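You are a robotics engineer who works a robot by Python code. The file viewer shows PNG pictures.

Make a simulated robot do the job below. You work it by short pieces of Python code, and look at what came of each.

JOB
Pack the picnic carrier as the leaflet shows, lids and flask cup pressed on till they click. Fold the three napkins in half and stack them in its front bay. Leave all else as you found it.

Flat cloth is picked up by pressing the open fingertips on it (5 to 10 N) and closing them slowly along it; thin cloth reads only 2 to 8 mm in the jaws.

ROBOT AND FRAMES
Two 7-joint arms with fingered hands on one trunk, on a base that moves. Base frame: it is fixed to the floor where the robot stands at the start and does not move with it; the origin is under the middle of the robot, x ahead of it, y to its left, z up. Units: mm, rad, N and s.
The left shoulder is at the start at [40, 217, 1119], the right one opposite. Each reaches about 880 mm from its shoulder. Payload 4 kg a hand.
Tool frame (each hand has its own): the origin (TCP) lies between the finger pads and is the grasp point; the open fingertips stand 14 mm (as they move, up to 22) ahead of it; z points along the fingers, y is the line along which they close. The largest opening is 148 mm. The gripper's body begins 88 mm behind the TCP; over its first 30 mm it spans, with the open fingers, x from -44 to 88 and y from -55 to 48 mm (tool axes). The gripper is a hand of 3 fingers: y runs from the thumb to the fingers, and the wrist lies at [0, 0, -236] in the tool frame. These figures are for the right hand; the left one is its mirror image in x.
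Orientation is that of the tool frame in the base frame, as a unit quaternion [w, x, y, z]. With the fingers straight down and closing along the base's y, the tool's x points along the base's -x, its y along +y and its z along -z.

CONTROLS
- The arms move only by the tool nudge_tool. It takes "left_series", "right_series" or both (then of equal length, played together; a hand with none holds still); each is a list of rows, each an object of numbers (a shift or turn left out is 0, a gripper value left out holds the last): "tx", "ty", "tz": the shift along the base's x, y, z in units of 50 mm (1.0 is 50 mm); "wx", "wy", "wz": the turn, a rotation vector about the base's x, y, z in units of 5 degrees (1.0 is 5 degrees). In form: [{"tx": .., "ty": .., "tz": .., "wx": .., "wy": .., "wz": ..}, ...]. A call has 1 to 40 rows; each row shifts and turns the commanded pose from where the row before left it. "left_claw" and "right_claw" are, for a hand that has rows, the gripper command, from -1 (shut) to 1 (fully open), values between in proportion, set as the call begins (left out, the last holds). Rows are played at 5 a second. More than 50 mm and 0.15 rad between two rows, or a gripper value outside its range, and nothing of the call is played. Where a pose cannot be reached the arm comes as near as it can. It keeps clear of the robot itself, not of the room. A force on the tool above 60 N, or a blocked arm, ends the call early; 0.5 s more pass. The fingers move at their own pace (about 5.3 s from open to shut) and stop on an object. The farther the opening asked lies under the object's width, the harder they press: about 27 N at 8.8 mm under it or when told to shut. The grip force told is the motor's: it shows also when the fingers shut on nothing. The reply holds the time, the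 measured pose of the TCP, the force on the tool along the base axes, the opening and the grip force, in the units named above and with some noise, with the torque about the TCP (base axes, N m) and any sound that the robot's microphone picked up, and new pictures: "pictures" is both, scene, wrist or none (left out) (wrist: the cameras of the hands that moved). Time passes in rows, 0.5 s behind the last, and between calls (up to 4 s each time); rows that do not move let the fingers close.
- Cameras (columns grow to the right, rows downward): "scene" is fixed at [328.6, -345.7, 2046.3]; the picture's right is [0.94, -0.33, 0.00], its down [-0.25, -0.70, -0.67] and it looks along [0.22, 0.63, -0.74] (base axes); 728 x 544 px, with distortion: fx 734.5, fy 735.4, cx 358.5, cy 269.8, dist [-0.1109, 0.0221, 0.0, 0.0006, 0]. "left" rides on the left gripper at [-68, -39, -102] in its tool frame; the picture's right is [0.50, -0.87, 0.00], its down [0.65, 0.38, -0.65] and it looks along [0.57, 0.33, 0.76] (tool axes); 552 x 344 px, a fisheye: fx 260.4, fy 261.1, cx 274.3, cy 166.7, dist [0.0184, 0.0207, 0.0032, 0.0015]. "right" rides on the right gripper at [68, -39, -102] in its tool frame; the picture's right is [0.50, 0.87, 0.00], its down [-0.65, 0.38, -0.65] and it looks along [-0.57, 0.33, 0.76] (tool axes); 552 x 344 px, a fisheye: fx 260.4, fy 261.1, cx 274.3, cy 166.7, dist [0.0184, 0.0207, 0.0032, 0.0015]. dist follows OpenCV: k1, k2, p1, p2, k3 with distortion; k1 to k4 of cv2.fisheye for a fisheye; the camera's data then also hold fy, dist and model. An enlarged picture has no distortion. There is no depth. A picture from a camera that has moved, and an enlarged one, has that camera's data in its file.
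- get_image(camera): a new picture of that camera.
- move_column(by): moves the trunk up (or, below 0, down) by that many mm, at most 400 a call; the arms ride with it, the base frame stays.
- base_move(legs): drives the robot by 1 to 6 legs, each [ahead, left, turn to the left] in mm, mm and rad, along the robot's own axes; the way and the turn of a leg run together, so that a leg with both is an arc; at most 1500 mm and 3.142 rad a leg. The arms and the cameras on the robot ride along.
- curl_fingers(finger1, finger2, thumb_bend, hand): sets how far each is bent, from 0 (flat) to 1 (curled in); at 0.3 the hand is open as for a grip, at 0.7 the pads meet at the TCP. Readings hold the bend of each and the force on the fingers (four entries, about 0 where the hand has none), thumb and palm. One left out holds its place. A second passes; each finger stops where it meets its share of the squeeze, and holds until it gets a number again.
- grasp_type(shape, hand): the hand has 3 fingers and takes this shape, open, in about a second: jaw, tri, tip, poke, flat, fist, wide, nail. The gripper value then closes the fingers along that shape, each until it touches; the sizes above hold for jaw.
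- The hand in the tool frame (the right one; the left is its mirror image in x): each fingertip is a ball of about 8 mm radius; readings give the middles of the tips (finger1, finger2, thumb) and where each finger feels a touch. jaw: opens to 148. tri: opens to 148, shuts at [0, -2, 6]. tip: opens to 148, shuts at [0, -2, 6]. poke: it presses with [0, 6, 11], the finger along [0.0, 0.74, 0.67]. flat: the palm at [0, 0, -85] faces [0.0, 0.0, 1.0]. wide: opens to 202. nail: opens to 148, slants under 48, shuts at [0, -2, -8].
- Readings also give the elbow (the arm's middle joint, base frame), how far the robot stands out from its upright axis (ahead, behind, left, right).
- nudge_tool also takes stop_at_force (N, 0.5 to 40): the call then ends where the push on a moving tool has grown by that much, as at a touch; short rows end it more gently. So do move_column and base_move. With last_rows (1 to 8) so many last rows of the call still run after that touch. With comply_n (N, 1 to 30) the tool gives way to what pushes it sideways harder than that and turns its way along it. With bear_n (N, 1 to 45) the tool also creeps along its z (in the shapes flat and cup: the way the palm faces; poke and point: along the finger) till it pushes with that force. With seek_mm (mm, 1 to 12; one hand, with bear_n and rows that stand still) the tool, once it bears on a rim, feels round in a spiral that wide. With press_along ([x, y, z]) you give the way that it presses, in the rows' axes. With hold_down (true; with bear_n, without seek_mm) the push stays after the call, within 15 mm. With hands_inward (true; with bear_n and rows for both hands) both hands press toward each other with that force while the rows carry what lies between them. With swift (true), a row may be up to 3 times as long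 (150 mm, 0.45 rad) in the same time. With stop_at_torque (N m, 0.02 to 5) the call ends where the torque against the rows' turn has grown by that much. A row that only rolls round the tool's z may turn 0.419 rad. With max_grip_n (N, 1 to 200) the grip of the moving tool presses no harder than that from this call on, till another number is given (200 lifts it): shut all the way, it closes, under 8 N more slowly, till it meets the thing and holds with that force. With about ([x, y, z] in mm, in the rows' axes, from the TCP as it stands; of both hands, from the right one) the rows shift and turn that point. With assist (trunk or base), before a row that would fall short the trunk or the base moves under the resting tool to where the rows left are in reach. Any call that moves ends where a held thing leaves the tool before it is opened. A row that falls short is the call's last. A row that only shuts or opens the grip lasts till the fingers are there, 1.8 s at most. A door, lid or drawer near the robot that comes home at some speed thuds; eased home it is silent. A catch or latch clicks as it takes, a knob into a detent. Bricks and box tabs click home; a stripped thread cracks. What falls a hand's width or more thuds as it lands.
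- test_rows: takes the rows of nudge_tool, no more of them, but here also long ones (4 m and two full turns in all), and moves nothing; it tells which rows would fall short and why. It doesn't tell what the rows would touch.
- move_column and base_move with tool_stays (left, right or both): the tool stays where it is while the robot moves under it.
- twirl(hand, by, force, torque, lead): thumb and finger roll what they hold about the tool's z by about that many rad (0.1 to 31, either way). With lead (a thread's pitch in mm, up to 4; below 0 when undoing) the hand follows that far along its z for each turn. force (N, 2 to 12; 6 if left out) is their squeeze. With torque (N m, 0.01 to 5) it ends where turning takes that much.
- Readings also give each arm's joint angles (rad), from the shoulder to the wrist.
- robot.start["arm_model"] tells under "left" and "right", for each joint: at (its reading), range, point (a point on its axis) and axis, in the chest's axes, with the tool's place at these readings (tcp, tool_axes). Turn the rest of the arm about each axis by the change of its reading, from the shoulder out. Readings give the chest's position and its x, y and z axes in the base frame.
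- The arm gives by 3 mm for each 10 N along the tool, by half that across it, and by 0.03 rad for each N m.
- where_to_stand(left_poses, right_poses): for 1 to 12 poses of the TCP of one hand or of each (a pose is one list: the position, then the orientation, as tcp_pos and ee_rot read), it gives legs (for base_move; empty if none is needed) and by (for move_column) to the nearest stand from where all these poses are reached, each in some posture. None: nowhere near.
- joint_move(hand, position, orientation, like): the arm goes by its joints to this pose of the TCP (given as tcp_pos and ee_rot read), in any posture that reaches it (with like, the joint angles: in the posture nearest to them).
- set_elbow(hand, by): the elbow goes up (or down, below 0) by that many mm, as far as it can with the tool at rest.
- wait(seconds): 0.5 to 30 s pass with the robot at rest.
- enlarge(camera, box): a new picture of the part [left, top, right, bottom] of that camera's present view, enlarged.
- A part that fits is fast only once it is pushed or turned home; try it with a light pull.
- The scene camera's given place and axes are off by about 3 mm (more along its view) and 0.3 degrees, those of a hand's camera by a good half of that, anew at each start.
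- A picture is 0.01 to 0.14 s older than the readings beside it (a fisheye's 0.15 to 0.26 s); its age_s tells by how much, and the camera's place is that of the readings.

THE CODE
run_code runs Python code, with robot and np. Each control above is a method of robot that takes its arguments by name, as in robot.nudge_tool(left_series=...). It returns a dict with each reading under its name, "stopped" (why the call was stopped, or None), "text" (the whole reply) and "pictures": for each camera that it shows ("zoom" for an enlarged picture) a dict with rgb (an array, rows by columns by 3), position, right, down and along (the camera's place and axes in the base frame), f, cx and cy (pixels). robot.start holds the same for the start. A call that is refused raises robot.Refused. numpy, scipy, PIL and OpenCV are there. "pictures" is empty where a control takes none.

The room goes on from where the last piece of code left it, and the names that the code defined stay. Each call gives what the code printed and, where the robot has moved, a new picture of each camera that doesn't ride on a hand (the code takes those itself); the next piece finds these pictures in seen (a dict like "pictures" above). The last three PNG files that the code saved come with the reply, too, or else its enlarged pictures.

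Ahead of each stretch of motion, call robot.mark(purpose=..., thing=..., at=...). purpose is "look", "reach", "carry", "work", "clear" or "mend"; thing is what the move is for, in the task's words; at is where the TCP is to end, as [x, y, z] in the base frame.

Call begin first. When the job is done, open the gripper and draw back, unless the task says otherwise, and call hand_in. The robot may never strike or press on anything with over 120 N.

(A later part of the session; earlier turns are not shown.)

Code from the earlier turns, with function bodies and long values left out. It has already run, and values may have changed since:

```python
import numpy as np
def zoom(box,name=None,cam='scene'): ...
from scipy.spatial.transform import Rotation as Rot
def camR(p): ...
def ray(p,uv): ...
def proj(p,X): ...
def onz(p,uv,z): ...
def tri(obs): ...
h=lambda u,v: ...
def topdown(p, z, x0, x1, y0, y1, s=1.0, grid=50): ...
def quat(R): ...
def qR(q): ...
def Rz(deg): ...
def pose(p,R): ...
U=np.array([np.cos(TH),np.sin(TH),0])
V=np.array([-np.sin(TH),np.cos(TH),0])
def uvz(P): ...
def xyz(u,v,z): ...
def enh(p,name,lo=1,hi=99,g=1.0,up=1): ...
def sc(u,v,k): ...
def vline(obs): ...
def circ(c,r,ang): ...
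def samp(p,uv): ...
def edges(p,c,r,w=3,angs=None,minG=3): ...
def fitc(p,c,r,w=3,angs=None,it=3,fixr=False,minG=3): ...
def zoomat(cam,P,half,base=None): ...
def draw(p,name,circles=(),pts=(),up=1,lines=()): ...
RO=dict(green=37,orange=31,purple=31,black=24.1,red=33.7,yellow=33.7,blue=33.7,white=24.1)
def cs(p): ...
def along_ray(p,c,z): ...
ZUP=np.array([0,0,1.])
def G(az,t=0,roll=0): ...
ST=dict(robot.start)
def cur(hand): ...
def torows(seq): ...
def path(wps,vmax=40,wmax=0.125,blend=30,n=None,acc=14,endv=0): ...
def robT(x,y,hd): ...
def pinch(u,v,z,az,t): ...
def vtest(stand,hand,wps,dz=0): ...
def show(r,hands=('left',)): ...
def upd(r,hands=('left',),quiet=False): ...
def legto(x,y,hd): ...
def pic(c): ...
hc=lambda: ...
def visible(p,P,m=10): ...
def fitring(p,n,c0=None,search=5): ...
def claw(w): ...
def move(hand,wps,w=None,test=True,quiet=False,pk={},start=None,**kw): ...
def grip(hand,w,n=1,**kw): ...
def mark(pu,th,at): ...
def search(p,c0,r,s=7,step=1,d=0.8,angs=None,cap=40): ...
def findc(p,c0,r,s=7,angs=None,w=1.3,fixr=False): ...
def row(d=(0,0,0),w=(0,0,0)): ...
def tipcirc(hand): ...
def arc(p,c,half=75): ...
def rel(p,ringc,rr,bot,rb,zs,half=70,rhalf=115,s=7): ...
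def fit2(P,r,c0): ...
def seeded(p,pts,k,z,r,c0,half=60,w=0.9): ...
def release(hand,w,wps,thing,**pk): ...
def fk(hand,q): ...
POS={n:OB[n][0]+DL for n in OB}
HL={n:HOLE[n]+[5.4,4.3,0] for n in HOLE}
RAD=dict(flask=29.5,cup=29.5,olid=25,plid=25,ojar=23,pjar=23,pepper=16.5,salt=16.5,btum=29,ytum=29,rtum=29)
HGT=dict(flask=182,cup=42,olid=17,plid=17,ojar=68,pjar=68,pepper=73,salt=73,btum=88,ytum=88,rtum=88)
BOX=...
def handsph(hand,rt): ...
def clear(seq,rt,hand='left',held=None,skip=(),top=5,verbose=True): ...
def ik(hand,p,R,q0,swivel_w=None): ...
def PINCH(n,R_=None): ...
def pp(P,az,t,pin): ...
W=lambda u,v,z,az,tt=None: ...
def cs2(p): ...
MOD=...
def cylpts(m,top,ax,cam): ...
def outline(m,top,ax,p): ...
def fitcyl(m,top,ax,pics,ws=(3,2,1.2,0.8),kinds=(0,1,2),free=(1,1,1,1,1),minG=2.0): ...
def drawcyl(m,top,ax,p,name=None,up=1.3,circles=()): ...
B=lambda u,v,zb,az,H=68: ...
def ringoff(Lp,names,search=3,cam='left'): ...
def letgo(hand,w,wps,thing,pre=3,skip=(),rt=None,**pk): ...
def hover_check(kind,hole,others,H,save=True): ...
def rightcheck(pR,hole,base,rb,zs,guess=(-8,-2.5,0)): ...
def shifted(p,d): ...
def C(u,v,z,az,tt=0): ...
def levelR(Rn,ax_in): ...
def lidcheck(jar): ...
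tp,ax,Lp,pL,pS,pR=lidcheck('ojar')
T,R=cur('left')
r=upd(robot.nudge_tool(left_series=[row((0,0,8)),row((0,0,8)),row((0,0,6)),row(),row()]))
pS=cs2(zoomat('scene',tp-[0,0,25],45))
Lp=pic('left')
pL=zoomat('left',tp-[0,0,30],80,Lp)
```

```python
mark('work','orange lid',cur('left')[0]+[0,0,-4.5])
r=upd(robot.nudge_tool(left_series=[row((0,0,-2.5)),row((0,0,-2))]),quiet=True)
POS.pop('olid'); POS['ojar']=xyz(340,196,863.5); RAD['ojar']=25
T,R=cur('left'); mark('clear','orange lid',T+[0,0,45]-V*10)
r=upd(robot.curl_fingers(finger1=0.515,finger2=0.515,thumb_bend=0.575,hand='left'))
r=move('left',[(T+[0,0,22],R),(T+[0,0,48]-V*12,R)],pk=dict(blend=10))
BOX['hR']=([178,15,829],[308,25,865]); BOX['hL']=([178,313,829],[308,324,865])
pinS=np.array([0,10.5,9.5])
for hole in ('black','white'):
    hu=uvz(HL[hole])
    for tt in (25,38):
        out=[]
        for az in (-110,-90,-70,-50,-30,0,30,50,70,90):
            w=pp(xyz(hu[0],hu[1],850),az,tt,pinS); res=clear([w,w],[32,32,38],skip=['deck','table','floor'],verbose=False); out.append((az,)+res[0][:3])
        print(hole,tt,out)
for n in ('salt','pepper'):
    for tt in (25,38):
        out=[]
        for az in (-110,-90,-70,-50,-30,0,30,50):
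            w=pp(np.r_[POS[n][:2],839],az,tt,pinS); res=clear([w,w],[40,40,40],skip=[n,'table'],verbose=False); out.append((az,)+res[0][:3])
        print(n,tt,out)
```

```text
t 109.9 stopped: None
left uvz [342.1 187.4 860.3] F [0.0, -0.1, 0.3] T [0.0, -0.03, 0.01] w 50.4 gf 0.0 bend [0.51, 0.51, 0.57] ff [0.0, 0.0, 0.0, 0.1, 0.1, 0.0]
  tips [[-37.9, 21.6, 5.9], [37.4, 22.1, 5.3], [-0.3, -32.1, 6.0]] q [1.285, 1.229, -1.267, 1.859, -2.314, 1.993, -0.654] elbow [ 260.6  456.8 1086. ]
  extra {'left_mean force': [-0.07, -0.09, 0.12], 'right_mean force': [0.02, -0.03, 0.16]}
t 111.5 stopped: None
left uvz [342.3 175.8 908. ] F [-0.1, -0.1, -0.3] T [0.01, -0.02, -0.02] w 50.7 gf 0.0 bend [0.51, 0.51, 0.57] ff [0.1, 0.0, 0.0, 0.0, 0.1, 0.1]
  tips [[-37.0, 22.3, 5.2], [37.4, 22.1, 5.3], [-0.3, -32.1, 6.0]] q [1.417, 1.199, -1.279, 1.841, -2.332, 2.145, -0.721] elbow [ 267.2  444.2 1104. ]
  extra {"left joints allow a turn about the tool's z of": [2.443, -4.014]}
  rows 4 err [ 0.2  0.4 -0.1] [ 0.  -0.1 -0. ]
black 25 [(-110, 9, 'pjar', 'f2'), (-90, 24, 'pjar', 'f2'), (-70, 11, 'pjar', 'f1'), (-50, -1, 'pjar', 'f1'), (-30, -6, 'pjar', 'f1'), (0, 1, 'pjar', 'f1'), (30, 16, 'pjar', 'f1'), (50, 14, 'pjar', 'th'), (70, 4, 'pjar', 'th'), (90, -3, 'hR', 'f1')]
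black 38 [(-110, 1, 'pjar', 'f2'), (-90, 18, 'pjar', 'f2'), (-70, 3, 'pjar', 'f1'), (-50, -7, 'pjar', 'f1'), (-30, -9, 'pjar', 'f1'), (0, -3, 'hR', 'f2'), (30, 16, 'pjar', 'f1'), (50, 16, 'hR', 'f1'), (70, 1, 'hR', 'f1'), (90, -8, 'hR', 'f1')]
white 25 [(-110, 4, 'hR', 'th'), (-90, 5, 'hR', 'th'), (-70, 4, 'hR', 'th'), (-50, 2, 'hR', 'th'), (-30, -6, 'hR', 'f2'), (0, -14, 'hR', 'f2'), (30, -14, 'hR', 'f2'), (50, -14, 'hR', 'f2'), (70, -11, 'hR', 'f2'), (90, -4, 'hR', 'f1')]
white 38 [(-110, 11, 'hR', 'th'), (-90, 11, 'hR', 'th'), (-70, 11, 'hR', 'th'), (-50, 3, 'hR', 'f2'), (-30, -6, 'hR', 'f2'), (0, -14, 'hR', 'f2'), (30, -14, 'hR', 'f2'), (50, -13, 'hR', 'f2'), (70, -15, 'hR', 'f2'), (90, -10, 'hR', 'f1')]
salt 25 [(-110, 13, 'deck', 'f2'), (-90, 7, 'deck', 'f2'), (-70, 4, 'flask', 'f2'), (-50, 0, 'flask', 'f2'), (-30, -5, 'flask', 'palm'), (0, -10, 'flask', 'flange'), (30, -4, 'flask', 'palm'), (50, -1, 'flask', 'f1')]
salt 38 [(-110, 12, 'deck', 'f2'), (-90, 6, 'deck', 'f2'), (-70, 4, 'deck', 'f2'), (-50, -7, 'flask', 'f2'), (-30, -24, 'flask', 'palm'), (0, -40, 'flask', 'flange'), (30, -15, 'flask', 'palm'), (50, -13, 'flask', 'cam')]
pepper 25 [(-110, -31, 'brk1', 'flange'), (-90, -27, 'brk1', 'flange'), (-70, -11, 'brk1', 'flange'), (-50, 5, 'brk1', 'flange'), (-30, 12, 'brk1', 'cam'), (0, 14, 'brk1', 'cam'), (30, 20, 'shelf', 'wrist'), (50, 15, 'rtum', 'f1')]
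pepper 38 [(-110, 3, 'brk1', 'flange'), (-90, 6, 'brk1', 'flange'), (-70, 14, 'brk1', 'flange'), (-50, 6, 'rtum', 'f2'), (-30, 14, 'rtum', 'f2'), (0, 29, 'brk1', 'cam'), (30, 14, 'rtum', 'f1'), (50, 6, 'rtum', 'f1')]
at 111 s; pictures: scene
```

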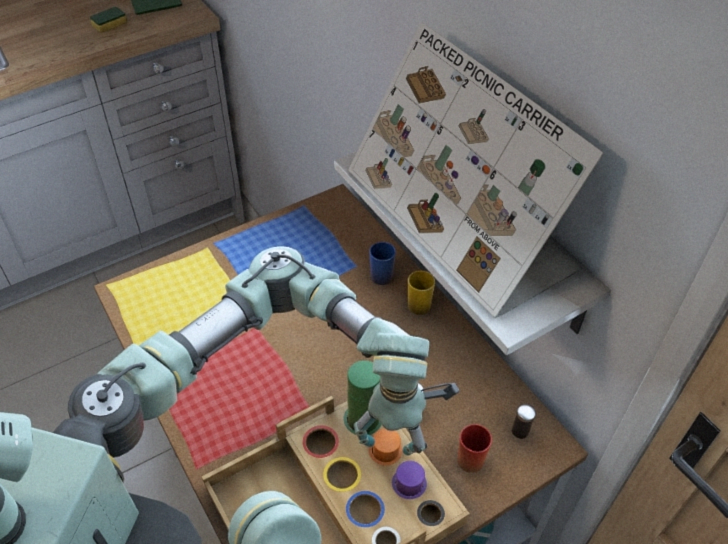

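```python
t=38
WS=lambda u,v,z,az,tt=38:pp(xyz(u,v,z),az,tt,pinS)
T,R=cur('left'); Lp=pic('left')
su=uvz(POS['salt']); print(su)
reach=[(xyz(375,185,1005),G(-76,8)),WS(420,275,1000,-70,30),WS(su[0]+4,su[1]+8,880,-85),WS(su[0],su[1],839,-105)]
pk=dict(blend=[45,45,25])
res=clear(path([cur('left')]+reach,**pk),40,skip=['table'],top=6)
top_in=pinS+G(0,38).T@[0,0,13.5]; ax_in=G(0,38).T@ZUP
BS=lambda u,v,zb,az:pp(xyz(u,v,zb+73),az,38,top_in)
hu=uvz(HL['white'])
carry=[BS(su[0]+2,su[1]-8,815,-100),BS(445,205,880,-75),BS(385,95,885,-75),BS(hu[0]+5,hu[1]+8,882,-85),BS(hu[0],hu[1],835,-85)]
pk2=dict(blend=[20,40,40,25],vmax=35)
clear(path([reach[-1]]+carry,**pk2),[26,26,40],held=('salt',top_in,ax_in),skip=['table'],top=7)
print(robot.test_rows(left_series=torows([cur('left')]+reach+carry+[BS(hu[0],hu[1],789,-85)]))['text'])
```

```text
[448.5 264.7 852.7]
  clearance: [(-15, 'shelf', 'cam', 6.0), (4, 'flask', 'f2', 7.3), (10, 'deck', 'f2', 15.0), (13, 'salt', 'f2', 12.0), (30, 'pjar', 'th', 0.0), (32, 'ojar', 'f1', 0.0)] of 15
  clearance: [(-8, 'shelf', 'wrist', 3.7), (6, 'deck', 'held', 17.0), (9, 'hR', 'held', 17.0), (11, 'flask', 'f2', 5.3), (20, 'pjar', 'held', 11.3), (21, 'deck', 'f2', 0.0), (33, 'hR', 'f2', 17.0)] of 17
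every row is in reach
left fingertips at the last pose, as now bent (base frame): [[573.0, 119.0, 844.0], [501.0, 98.0, 844.0], [549.0, 68.0, 878.0]]
at 111 s; pictures: scene
```

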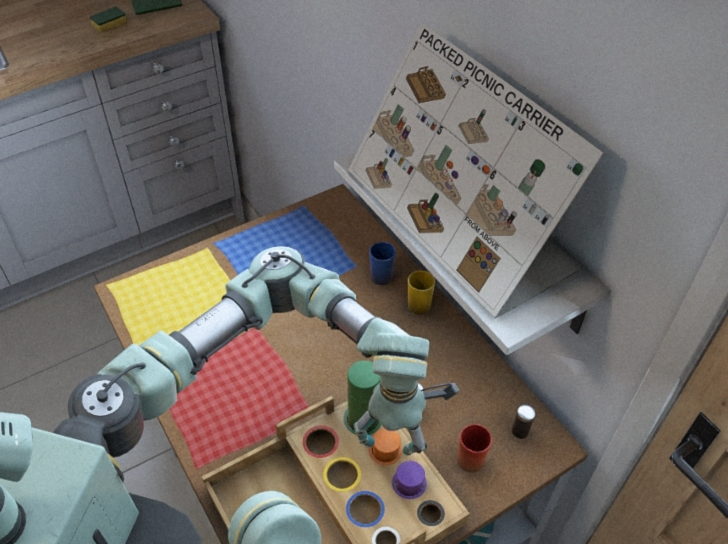

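```python
import time
def spheres(rt,held=None,hand='left'):
    S,N=handsph(hand,rt if hasattr(rt,'__len__') else [rt]*3)
    if held is not None:
        nm,tp,ax=held; e1=np.cross(ax,[1,0.1,0]); e1/=np.linalg.norm(e1); e2=np.cross(ax,e1)
        S=np.vstack([S,[[*(tp-ax*hh+RAD[nm]*(e1*np.cos(a)+e2*np.sin(a))),0] for hh in (0,HGT[nm]/2,HGT[nm]) for a in np.arange(0,6.28,.78)]])
    return S
def fastclear(Ps,Rs,S,skip):
    P=np.einsum('kij,sj->ksi',Rs,S[:,:3])+Ps[:,None]; Q=uvz(P); m=np.full(P.shape[:2],1e3)
    for n,c in POS.items():
        if n in skip: continue
        dr=np.hypot(P[...,0]-c[0],P[...,1]-c[1])-RAD[n]; dz=P[...,2]-c[2]
        m=np.minimum(m,np.where((dr<0)&(dz<0),np.maximum(dr,dz),np.hypot(np.maximum(dr,0),np.maximum(dz,0))))
    for n,(lo,hi) in BOX.items():
        if n in skip: continue
        e=np.maximum(np.array(lo)-Q,Q-np.array(hi)); m=np.minimum(m,np.sqrt((np.maximum(e,0)**2).sum(-1))+np.minimum(e.max(-1),0))
    return (m-S[:,3]).min(1)
def optimise(start,mids,tail,mk,S,skip,sig,blend=40,want=26,secs=12,head=(),seed=0,bounds=None):
    rng=np.random.default_rng(seed); x=np.array(mids,float); sig=np.array(sig,float)
    def cost(x):
        w=[start]+list(head)+[mk(*m) for m in x]+list(tail)
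        seq=path(w,vmax=16,wmax=0.05,acc=100,blend=blend); Ps=np.array([s[0] for s in seq]); Rs=np.array([s[1] for s in seq])
        c=fastclear(Ps,Rs,S,skip); d0=np.linalg.norm(Ps-Ps[0],axis=1); d1=np.linalg.norm(Ps-Ps[-1],axis=1)
        need=np.minimum(want,np.minimum(c[0]+0.25*d0,c[-1]+0.25*d1)); v=np.maximum(need-c,0)
        L=sum(np.linalg.norm(b[0]-a[0])+120*Rot.from_matrix(b[1]@a[1].T).magnitude() for a,b in zip(w[:-1],w[1:]))
        return L+12*v.max()**1.5+3*(v**1.5).mean()*10,v.max(),L
    best=cost(x); t0=time.time(); k=0
    while time.time()-t0<secs:
        k+=1; y=x+rng.normal(size=x.shape)*sig*rng.choice([1,.4,.15])*(rng.random(x.shape)<0.4)
        if bounds is not None: y=np.clip(y,bounds[0],bounds[1])
        c=cost(y)
        if c[0]<best[0]: best=c; x=y
    print('  opt',k,np.round(best,1),x.round(0).tolist()); return list(head)+[mk(*m) for m in x]+list(tail)
reach=optimise(cur('left'),[(345,175,1020,-70,10),(375,330,1000,-70,30),(445,310,890,-85,38)],[WS(su[0]+1,su[1]+12,852,-102),WS(su[0],su[1],839,-105)],WS,spheres(40),('table','floor'),(20,20,20,8,4),secs=25,bounds=([0,0,0,-130,0],[900,900,1200,60,42]))
clear(path([cur('left')]+reach,blend=40),40,skip=['table'],top=6)
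carry=optimise(reach[-1],[(450,240,820,-90),(440,170,870,-50),(330,80,885,-75)],[BS(hu[0],hu[1]+3,862,-85),BS(hu[0],hu[1],835,-85)],BS,spheres([26,26,40],('salt',top_in,ax_in)),('salt','floor'),(20,20,15,10),secs=25)
clear(path([reach[-1]]+carry,blend=40),[26,26,40],held=('salt',top_in,ax_in),skip=['table'],top=7)
```

```text
opt 4138 [616.1   0.1 615.7] [[352.0, 215.0, 1008.0, -79.0, 1.0], [357.0, 336.0, 1017.0, -75.0, 37.0], [417.0, 333.0, 892.0, -77.0, 38.0]]
  clearance: [(10, 'deck', 'f2', 19.0), (13, 'salt', 'f1', 19.0), (21, 'shelf', 'wrist', 15.3), (25, 'flask', 'f1', 3.3), (30, 'pjar', 'th', 0.0), (32, 'ojar', 'f1', 0.0)] of 19
  opt 3797 [529.4   0.  529.2] [[465.0, 240.0, 815.0, -67.0], [459.0, 194.0, 876.0, -67.0], [328.0, 93.0, 899.0, -76.0]]
  clearance: [(6, 'deck', 'held', 18.0), (9, 'hR', 'held', 18.0), (20, 'flask', 'f2', 6.3), (21, 'deck', 'f2', 0.0), (25, 'pjar', 'held', 13.7), (25, 'shelf', 'wrist', 8.0), (33, 'hR', 'f2', 18.0)] of 18
at 111 s; pictures: none, as the robot has not moved
```

```python
mark('reach','salt shaker',reach[-1][0])
r=move('left',reach,w=64,pk=dict(blend=40))
T,R=cur('left'); Lp=pic('left')
p=zoomat('left',POS['salt']-[0,0,25],85,Lp); tp,ax,q=fitcyl(MOD['shaker'],POS['salt'],ZUP,[p],ws=(4,3,2,1.2,.8),free=(1,1,0,0,0)); print(uvz(tp),q,'rel pinch',uvz(tp)-uvz(T+R@pinS))
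drawcyl(MOD['shaker'],tp,ax,p,'a.png'); draw(Lp,'b.png',pts=[T+R@np.array(x) for x in ST['left_fingertips']],up=2)
```

```text
t 115.7 stopped: None
left uvz [448.4 262.3 852.3] F [-0.4, 0.5, -0.1] T [-0.05, -0.06, 0.08] w 63.6 gf 0.1 bend [0.53, 0.53, 0.53] ff [0.0, 0.0, 0.0, 0.0, 0.0, 0.0]
  tips [[-34.7, 20.1, 5.3], [34.3, 19.5, 5.5], [-0.3, -40.0, 5.9]] q [1.499, 1.41, -1.766, 1.164, -1.199, 1.436, -1.934] elbow [ 234.3  514.1 1108. ]
  extra {"left joints allow a turn about the tool's z of": [1.047, -4.887]}
  rows 19 err [ 0.5  0.  -0.7] [ 0.   0.1 -0.3]
[449.4 262.6 852.7] 0.83 rel pinch [ 0.4 -2.1 14.3]
at 116 s; pictures: scene, a.png, b.png
```

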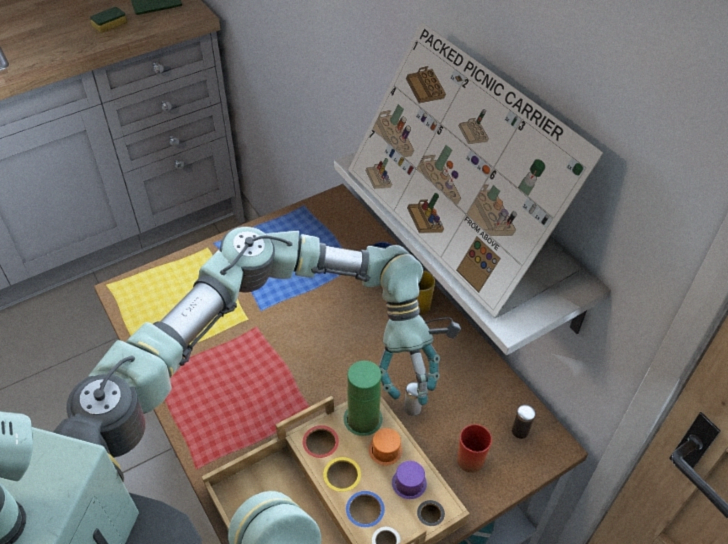

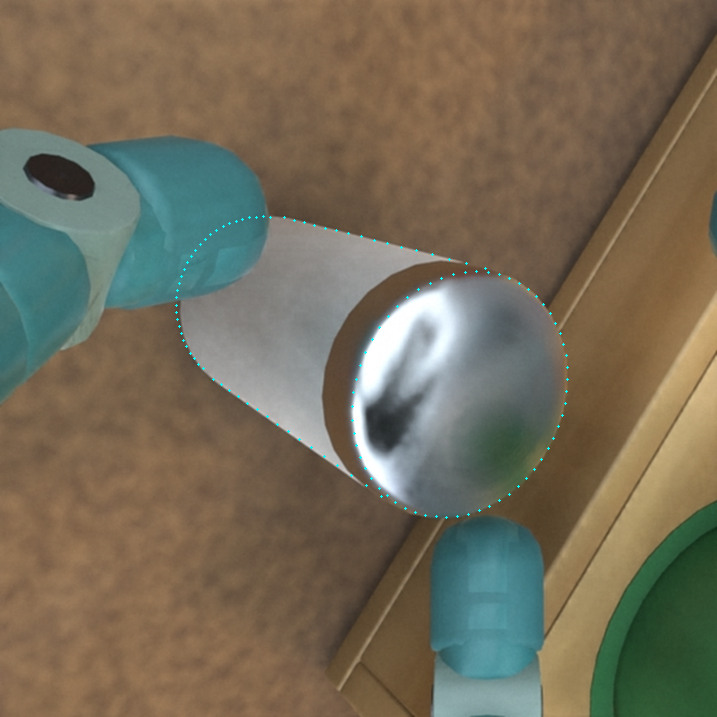

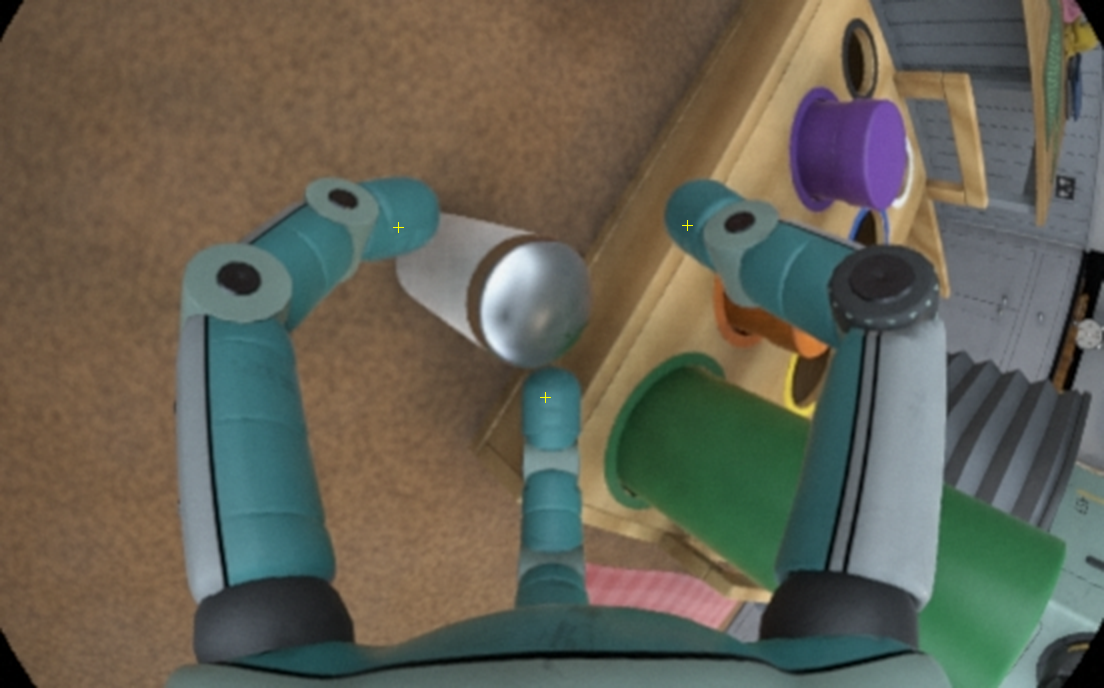

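```python
mark('reach','salt shaker',cur('left')[0])
tp_b=tp.copy()
r=upd(robot.curl_fingers(finger1=0.72,finger2=0.72,hand='left'))
T,R=cur('left'); Lp=pic('left')
pL=zoomat('left',tp-[0,0,25],85,Lp)
tp,ax,q=fitcyl(MOD['shaker'],tp+R@[0,-2,2],ZUP,[pL],ws=(5,4,3,2,1.2,.8)); print(uvz(tp),'tilt',np.degrees([ax@U,ax@V]),q,'base',uvz(tp-73*ax)); drawcyl(MOD['shaker'],tp,ax,pL,'a.png')
pS=cs2(zoomat('scene',tp-[0,0,30],45)); drawcyl(MOD['shaker'],tp,ax,pS,'b.png')
tpb2,axb2,q=fitcyl(MOD['shaker'],tp_b,ZUP,[p]); print('before (free fit)',uvz(tpb2),np.degrees([axb2@U,axb2@V]),q)
```

```text
t 117.1 stopped: None
left uvz [448.5 262.2 852.2] F [-0.3, 0.6, 0.0] T [-0.05, -0.05, 0.06] w 38.4 gf 6.6 bend [0.6, 0.6, 0.53] ff [7.1, 7.2, 0.0, 0.0, 0.0, 0.1]
  tips [[-21.8, 8.3, 9.4], [23.1, 10.4, 10.5], [-0.3, -40.0, 5.9]] q [1.499, 1.41, -1.766, 1.166, -1.199, 1.435, -1.932] elbow [ 234.3  514.1 1108. ]
  extra {'left_mean force': [-0.37, 0.49, 0.0], 'left_touch': [[-16.9, 8.4, 9.6], [17.4, 8.6, 10.9], None], 'right_mean force': [-0.09, 0.01, 0.15]}
[449.1 259.  857. ] tilt [-3.9 -0.1] 0.81 base [454.1 259.2 784.2]
before (free fit) [449.4 262.7 852.8] [-0.1  0.2] 0.85
at 117 s; pictures: scene, a.png, b.png
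```

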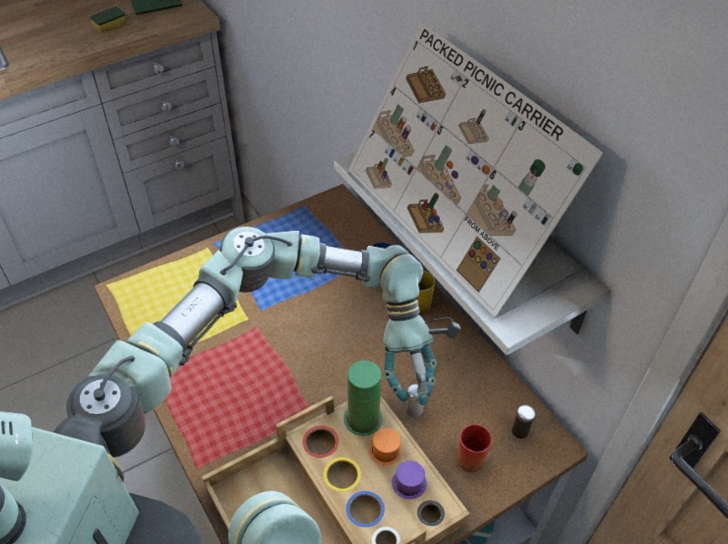

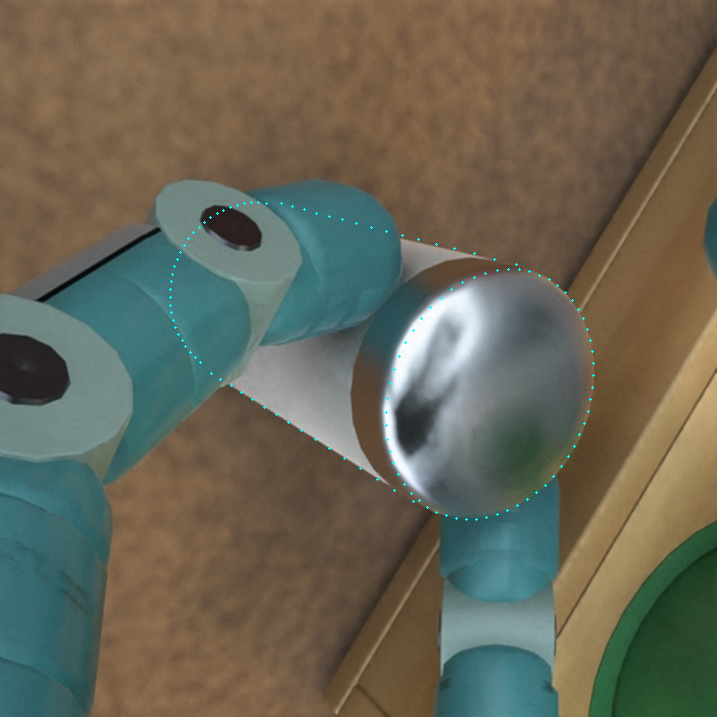

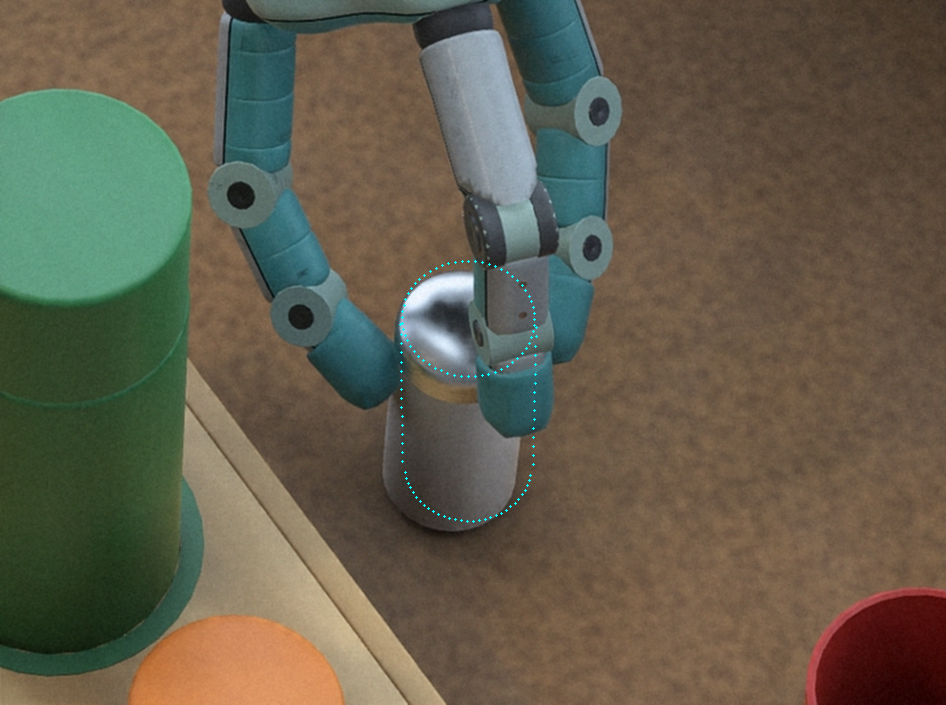

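```python
pS2=shifted(pS,POS['salt']-tp_b)
tp,ax,q=fitcyl(MOD['shaker'],xyz(446.5,258,854),ZUP,[pL,pS2],ws=(3,2,1.2,.8)); print(uvz(tp),'tilt',np.degrees([ax@U,ax@V]),q,'base',uvz(tp-73*ax))
drawcyl(MOD['shaker'],tp,ax,pL,'a.png'); drawcyl(MOD['shaker'],tp,ax,pS2,'b.png')
```

```text
[448.  258.8 855.2] tilt [-1.6  1. ] 0.64 base [450.  257.5 782.2]
at 117 s; pictures: a.png, b.png
```

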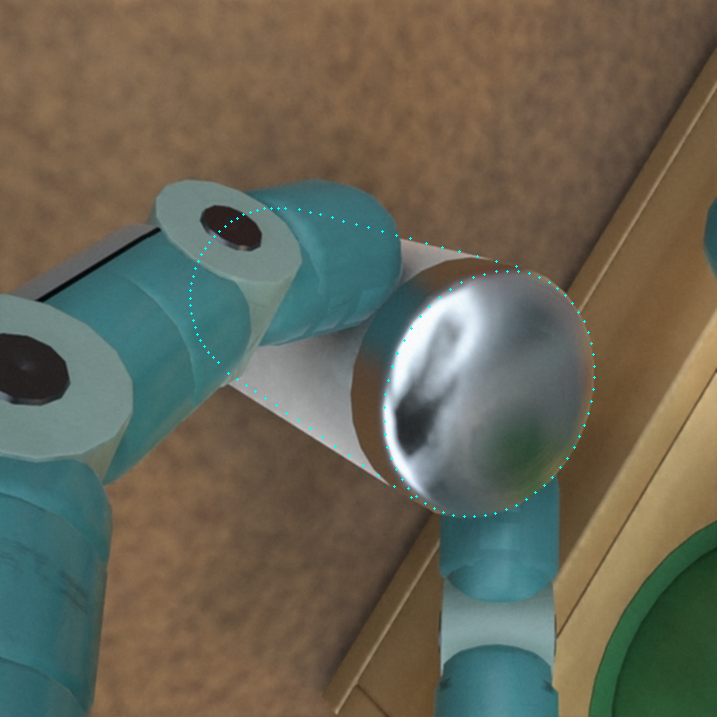

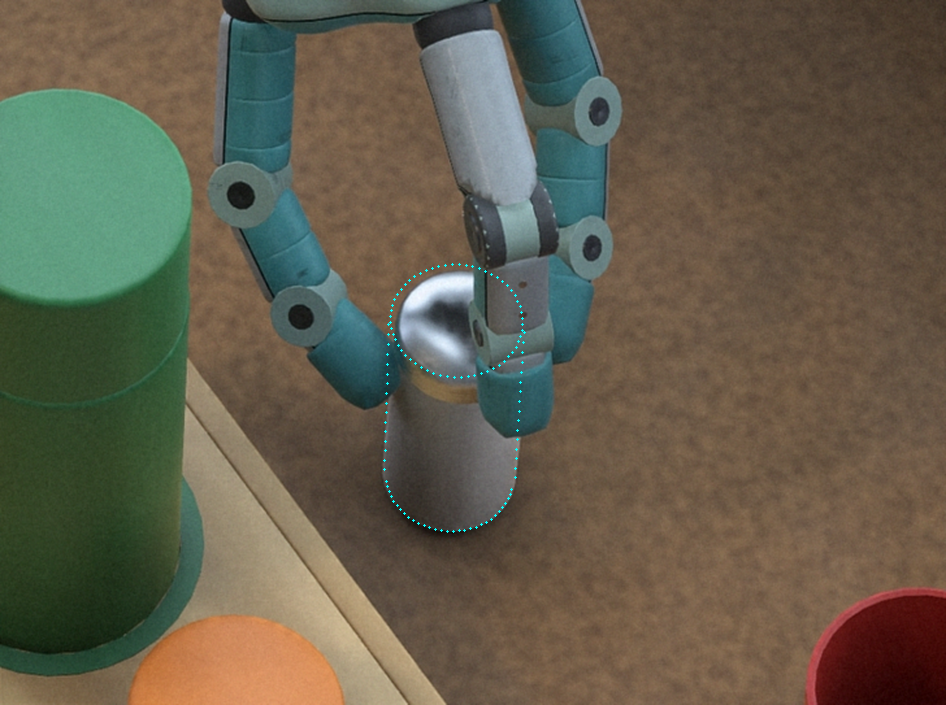

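```python
T,R=cur('left'); top_in=R.T@(xyz(447.5,258.8,854)-T); ax_in=R.T@ZUP
hu=uvz(HL['white'])+[-0.5,1,0]
carry=[BS(463,236,815,-67),BS(458,190,877,-67),BS(328,93,899,-76),BS(hu[0],hu[1]+6,868,-85),BS(hu[0],hu[1],836,-85)]
pk=dict(blend=[40,40,40,20],vmax=35)
res=clear(path([cur('left')]+carry,**pk),[26,26,40],held=('salt',top_in,ax_in),skip=['table'],top=7)
if min(x[0] for x in res if x[1] not in('deck','hR'))>=12:
    mark('carry','salt shaker',carry[-1][0]-[0,0,46])
    r=move('left',carry,pk=pk)
    tp,ax,ro,pL,pS,pR=hover_check('shaker','white',['black','blue','yellow'],73)
```

```text
clearance: [(7, 'deck', 'held', 19.0), (10, 'hR', 'held', 19.0), (16, 'flask', 'f2', 6.3), (21, 'deck', 'f2', 0.0), (26, 'pjar', 'held', 11.7), (29, 'shelf', 'wrist', 8.0), (32, 'rtum', 'held', 9.7)] of 19
t 121.4 stopped: None
left uvz [248.8  54.4 908.2] F [-0.7, 0.0, -0.6] T [0.07, -0.09, 0.11] w 38.4 gf 6.6 bend [0.6, 0.6, 0.53] ff [7.2, 7.3, 0.0, 0.0, 0.1, 0.1]
  tips [[-21.8, 8.3, 9.4], [23.2, 10.4, 9.7], [-0.3, -40.0, 5.9]] q [1.616, 1.304, -1.716, 2.272, -2.121, 0.993, 0.105] elbow [ 252.7  478.8 1121. ]
  extra {'left_touch': [[-16.2, 7.6, 9.3], [17.5, 9.3, 9.5], None], "left joints allow a turn about the tool's z of": [3.142, -2.967]}
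  rows 19 err [-0.5 -0.4  1. ] [-0.2 -0.1  0.1]
top [250.   51.2 911.9] tilt [-1.4 -1.5] 0.81 base [251.9  53.1 839. ] moved in hand [0.9 0.5 1.9]
  black off uv [-1.9 -1.4] dr -0.28 q 1.0 90
  blue off uv [-0.9 -2. ] dr -0.37 q 0.69 89
  yellow off uv [-0.8 -2.9] dr -0.44 q 0.8 89
  white off uv [-0.1  0.1] dr -0.32 q 0.46 87
base - HL (u,v) [ 1.8  2.9 10. ]
at 121 s; pictures: scene, a.png, b.png, c.png
```

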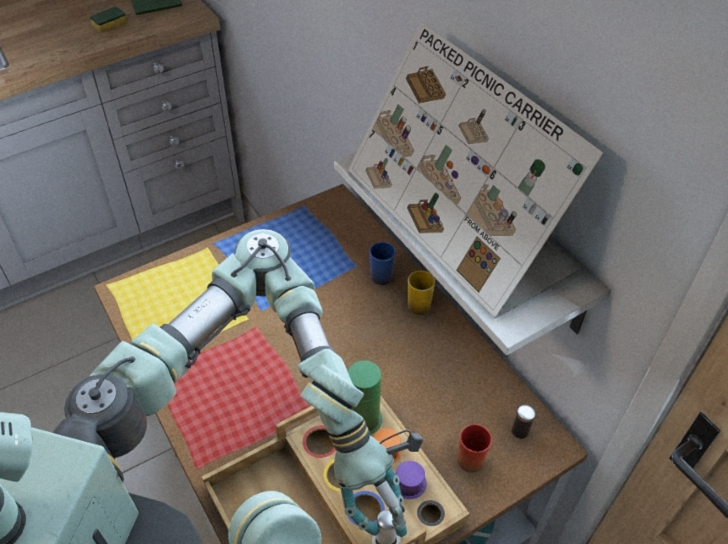

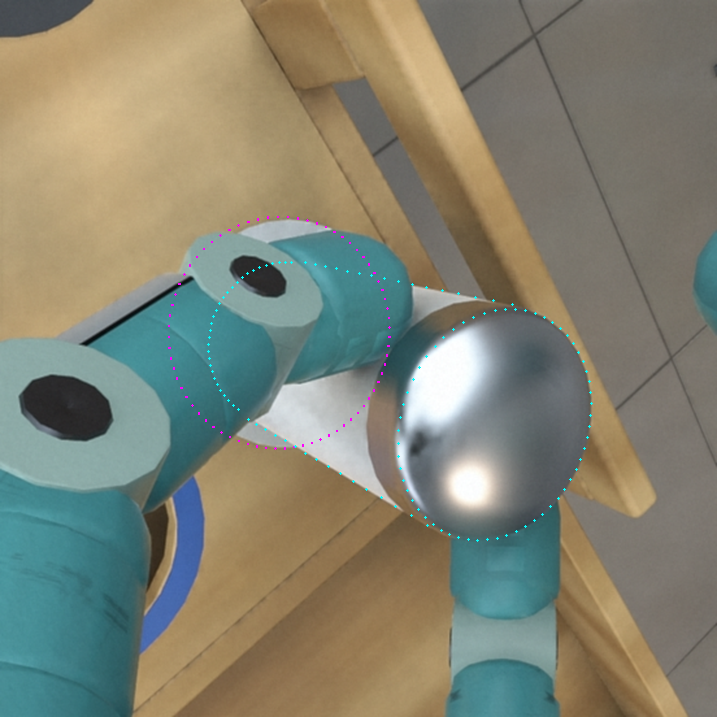

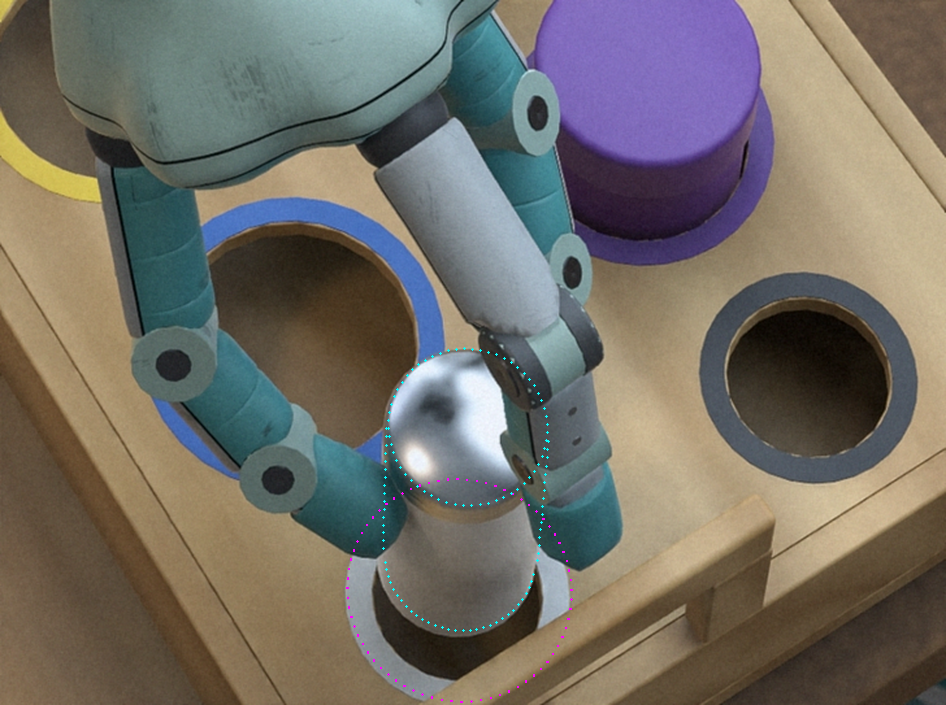

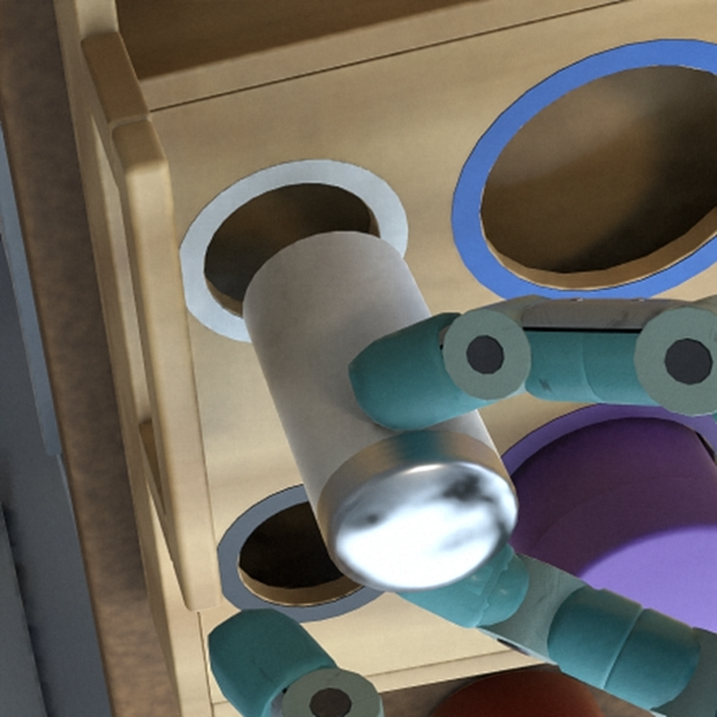

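```python
def register(p,hole,guess=(0,0,0),s=4,half=120):
    c,rr,q,E=findc(p,HL[hole]+guess,RO[hole],s=s,angs=arc(p,HL[hole],half),fixr=True); print('  reg',hole,(uvz(c)-uvz(HL[hole]))[:2].round(2),round(q,2)); return c-HL[hole]
oR=register(pR,'white',(-8,-2.5,0)); oS=register(pS,'white',s=2); oS2=register(pS,'black',s=2,half=179); oL=U*-1.0+V*-1.0
PP=[shifted(pL,oL),shifted(pS,oS),shifted(pR,oR)]
def joint(kind,hole,tp,ax,PP,sets,H):
    for idx in sets:
        tp2,ax2,q=fitcyl(MOD[kind],tp,ax,[PP[i] for i in idx],ws=(4,3,2,1.2,0.8)); base=tp2-H*ax2
        print(idx,'top',uvz(tp2)-uvz(HL[hole]),'tilt',np.degrees([ax2@U,ax2@V]),q,'base',uvz(base)-uvz(HL[hole]))
    for p_,nm in zip(PP,'abc'): drawcyl(MOD[kind],tp2,ax2,p_,nm+'.png',circles=[(HL[hole],RO[hole])])
    return tp2,ax2
tp2,ax2=joint('shaker','white',tp,ax,PP,[(1,2),(0,1),(0,1,2)],73)
```

```text
reg white [-8.1 -0.7] 0.9
  reg white [-1.1 -0.7] 0.67
  reg black [-1.1 -1.1] 1.0
(1, 2) top [ 1.2  1.7 83.7] tilt [ 0.3 -0.8] 0.67 base [ 0.7  2.8 10.7]
(0, 1) top [ 0.8  1.8 82.3] tilt [-0.2 -1. ] 0.73 base [1.  3.1 9.4]
(0, 1, 2) top [ 1.3  2.1 83.4] tilt [-1.6 -1.5] 0.67 base [ 3.3  3.9 10.4]
at 121 s; pictures: a.png, b.png, c.png
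```

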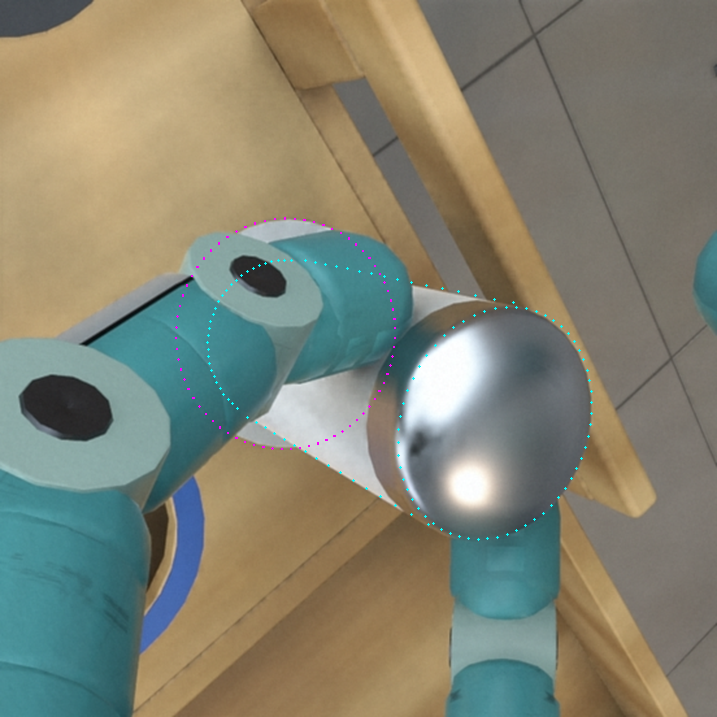

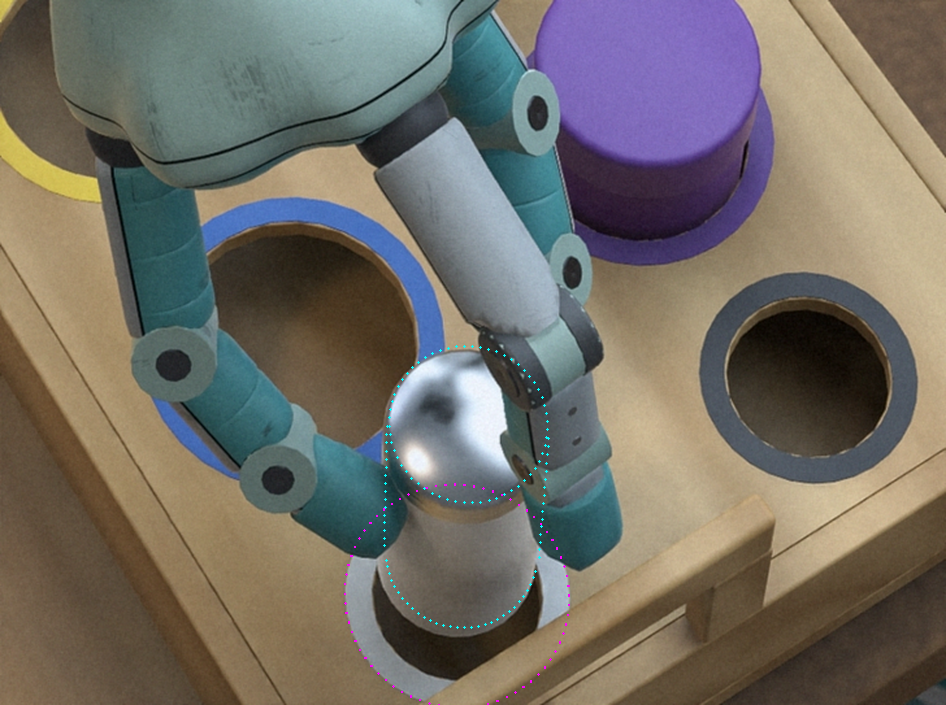

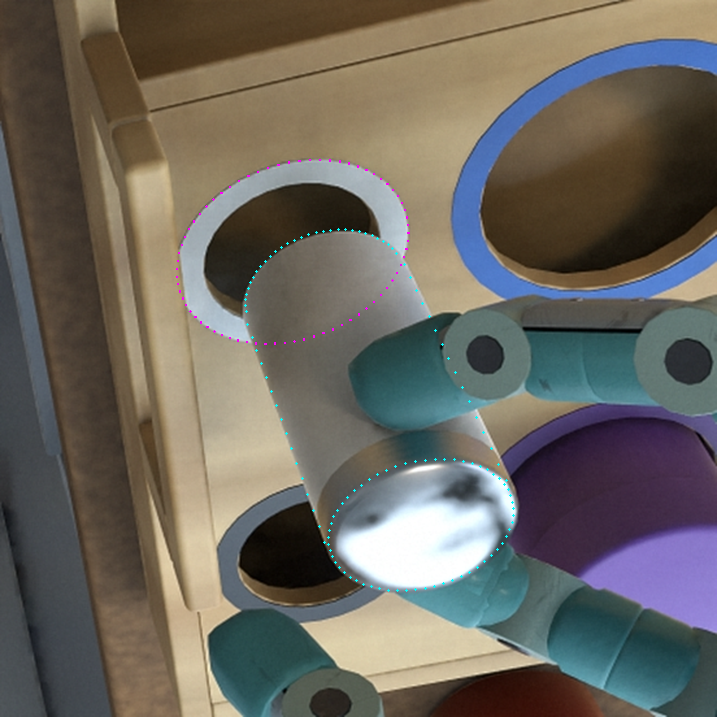

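```python
def insert(d,thing,depth=50,tilt=(0,0)):
    T,R=cur('left'); mark('carry',thing,T+d+[0,0,-depth+3])
    n=int((depth-12)/5); rows=[row(d+[0,0,-2]),row((0,0,-4))]+[row(-(U*tilt[0]+V*tilt[1])*np.radians(1)*5+[0,0,-5])]*n+[row((0,0,-3))]*4
    tt=robot.test_rows(left_series=rows)['text']
    if not tt.startswith('every'): print(tt); return
    return upd(robot.nudge_tool(left_series=rows,stop_at_force=3))
r=insert(-U*0.9-V*2.9,'salt shaker',50,(0,-0.8))
T,R=cur('left'); tp0=T+R@top_in; print('top',uvz(tp0))
Rp=pic('right'); pR=zoomat('right',tp0-[0,0,20],40,Rp); draw(pR,'c.png',up=1.3)
```

```text
t 124.6 stopped: stopped in row 13 (left hand): the force on the tool changed by as much as was asked; the commanded pose now lies on the row's line, as far along as the tool got
left uvz [248.8  51.9 860.7] F [-0.8, 0.1, -0.3] T [0.04, -0.13, 0.11] w 37.8 gf 7.2 bend [0.61, 0.6, 0.53] ff [7.5, 7.6, 0.0, 0.0, 0.0, 0.1]
  tips [[-22.8, 7.8, 8.9], [22.4, 7.4, 10.4], [-0.3, -40.0, 5.9]] q [1.485, 1.279, -1.738, 2.244, -2.243, 0.888, 0.183] elbow [ 256.2  470.9 1104. ]
  extra {'left_touch': [[-15.7, 7.3, 10.3], [17.2, 8.2, 9.8], None], "left joints allow a turn about the tool's z of": [3.491, -2.967], 'stopped in row 13 (left hand)': "the force on the tool changed by as much as was asked; the commanded pose now lies on the row's line, as far along as the tool got"}
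top [249.1  48.3 862.5]
at 125 s; pictures: scene, c.png
```

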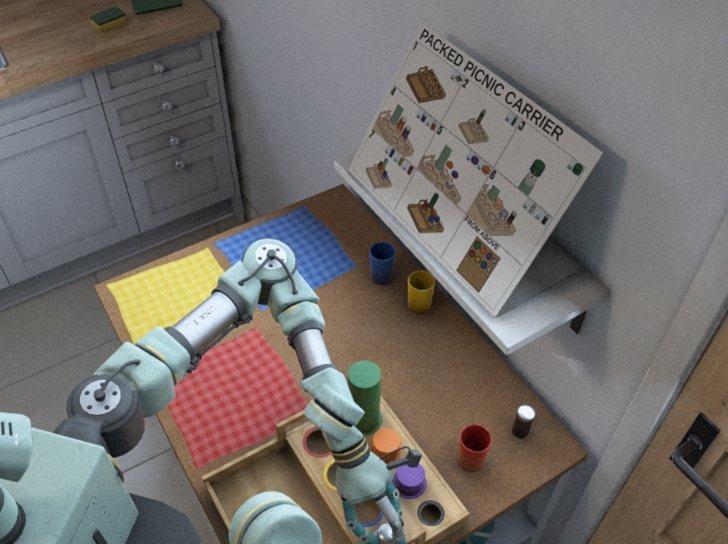

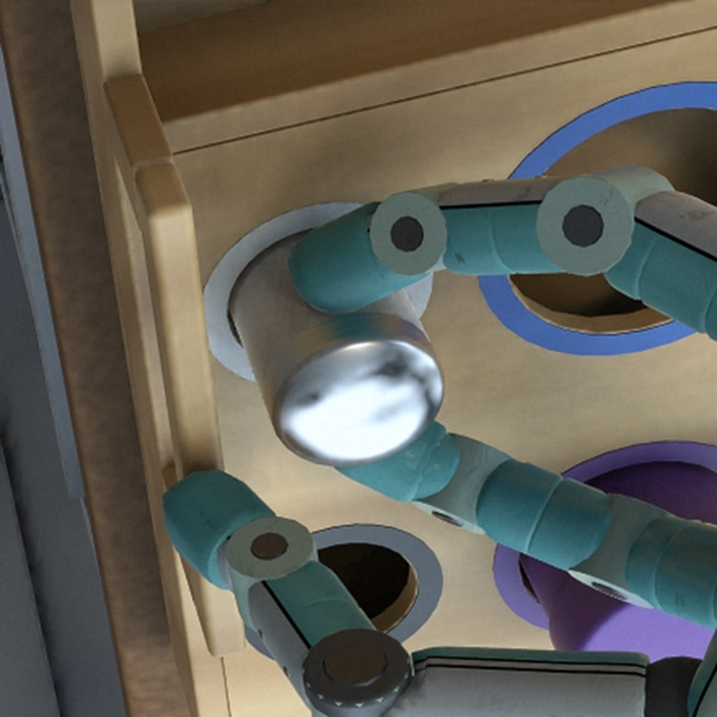

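```python
POS['salt']=np.r_[HL['white'][:2],863.5]
T,R=cur('left'); r=letgo('left',64,[(T+[0,0,45],R)],'salt shaker',pre=2,skip=['deck'])
pu=uvz(POS['pepper'])+[0.5,0,0]; print(pu)
reach=optimise(cur('left'),[(350,70,920,-50,38),(500,110,915,-10,38)],[WS(pu[0]-14,pu[1],860,0),WS(pu[0]-1.5,pu[1],839,0)],WS,spheres(40),('table','floor'),(20,20,20,8,3),secs=15,bounds=([0,0,0,-130,30],[900,900,1200,60,42]))
clear(path([cur('left')]+reach,blend=40),40,skip=['table'],top=6)
top_in=pinS+G(0,38).T@[0,0,14.5]; ax_in=G(0,38).T@ZUP; hu=uvz(HL['black'])
carry=optimise(reach[-1],[(585,105,815,5),(500,45,870,20)],[BS(hu[0]+6,hu[1],862,38),BS(hu[0],hu[1],836,38)],BS,spheres([26,26,40],('pepper',top_in,ax_in)),('pepper','floor'),(20,20,15,10),secs=15)
clear(path([reach[-1]]+carry,blend=40),[26,26,40],held=('pepper',top_in,ax_in),skip=['table'],top=7)
print(robot.test_rows(left_series=torows([cur('left')]+reach+carry+[BS(hu[0],hu[1],789,38)]))['text'])
```

```text
clearance: [(9, 'hR', 'th', 0.0), (12, 'pjar', 'f1', 0.0), (14, 'salt', 'f1', 1.7), (34, 'wR', 'f2', 0.0), (46, 'floor', 'f2', 0.0)] of 4
t 126.3 stopped: None
left uvz [248.6  52.2 906.4] F [-0.6, 0.2, 0.0] T [0.04, -0.08, 0.08] w 64.1 gf 0.1 bend [0.53, 0.52, 0.53] ff [0.0, 0.0, 0.1, 0.0, 0.0, 0.0]
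  tips [[-34.5, 20.3, 5.7], [34.6, 20.0, 5.3], [-0.3, -40.0, 5.9]] q [1.58, 1.299, -1.679, 2.271, -2.133, 1.002, 0.106] elbow [ 254.3  476.4 1118. ]
  extra {"left joints allow a turn about the tool's z of": [3.316, -2.967]}
[600.9 113.4 852. ]
  opt 3169 [573.7   0.3 570.9] [[314.0, 78.0, 923.0, -57.0, 38.0], [514.0, 113.0, 907.0, -2.0, 38.0]]
  clearance: [(14, 'pepper', 'f1', 18.0), (25, 'rtum', 'f2', 13.3), (25, 'salt', 'f1', 0.0), (28, 'brk1', 'cam', 17.0), (28, 'shelf', 'wrist', 15.0), (35, 'pjar', 'f1', 3.0)] of 18
  opt 3251 [403.3   0.  403.3] [[581.0, 89.0, 802.0, 16.0], [513.0, 40.0, 846.0, 34.0]]
  clearance: [(7, 'deck', 'held', 13.0), (18, 'rtum', 'f1', 3.7), (25, 'rtum', 'held', 6.7), (26, 'pjar', 'held', 13.0), (27, 'hR', 'held', 13.0), (29, 'brk1', 'cam', 0.0), (34, 'pjar', 'f1', 13.0)] of 13
every row is in reach
left fingertips at the last pose, as now bent (base frame): [[598.0, 133.0, 844.0], [651.0, 87.0, 844.0], [655.0, 146.0, 881.0]]
at 126 s; pictures: scene
```

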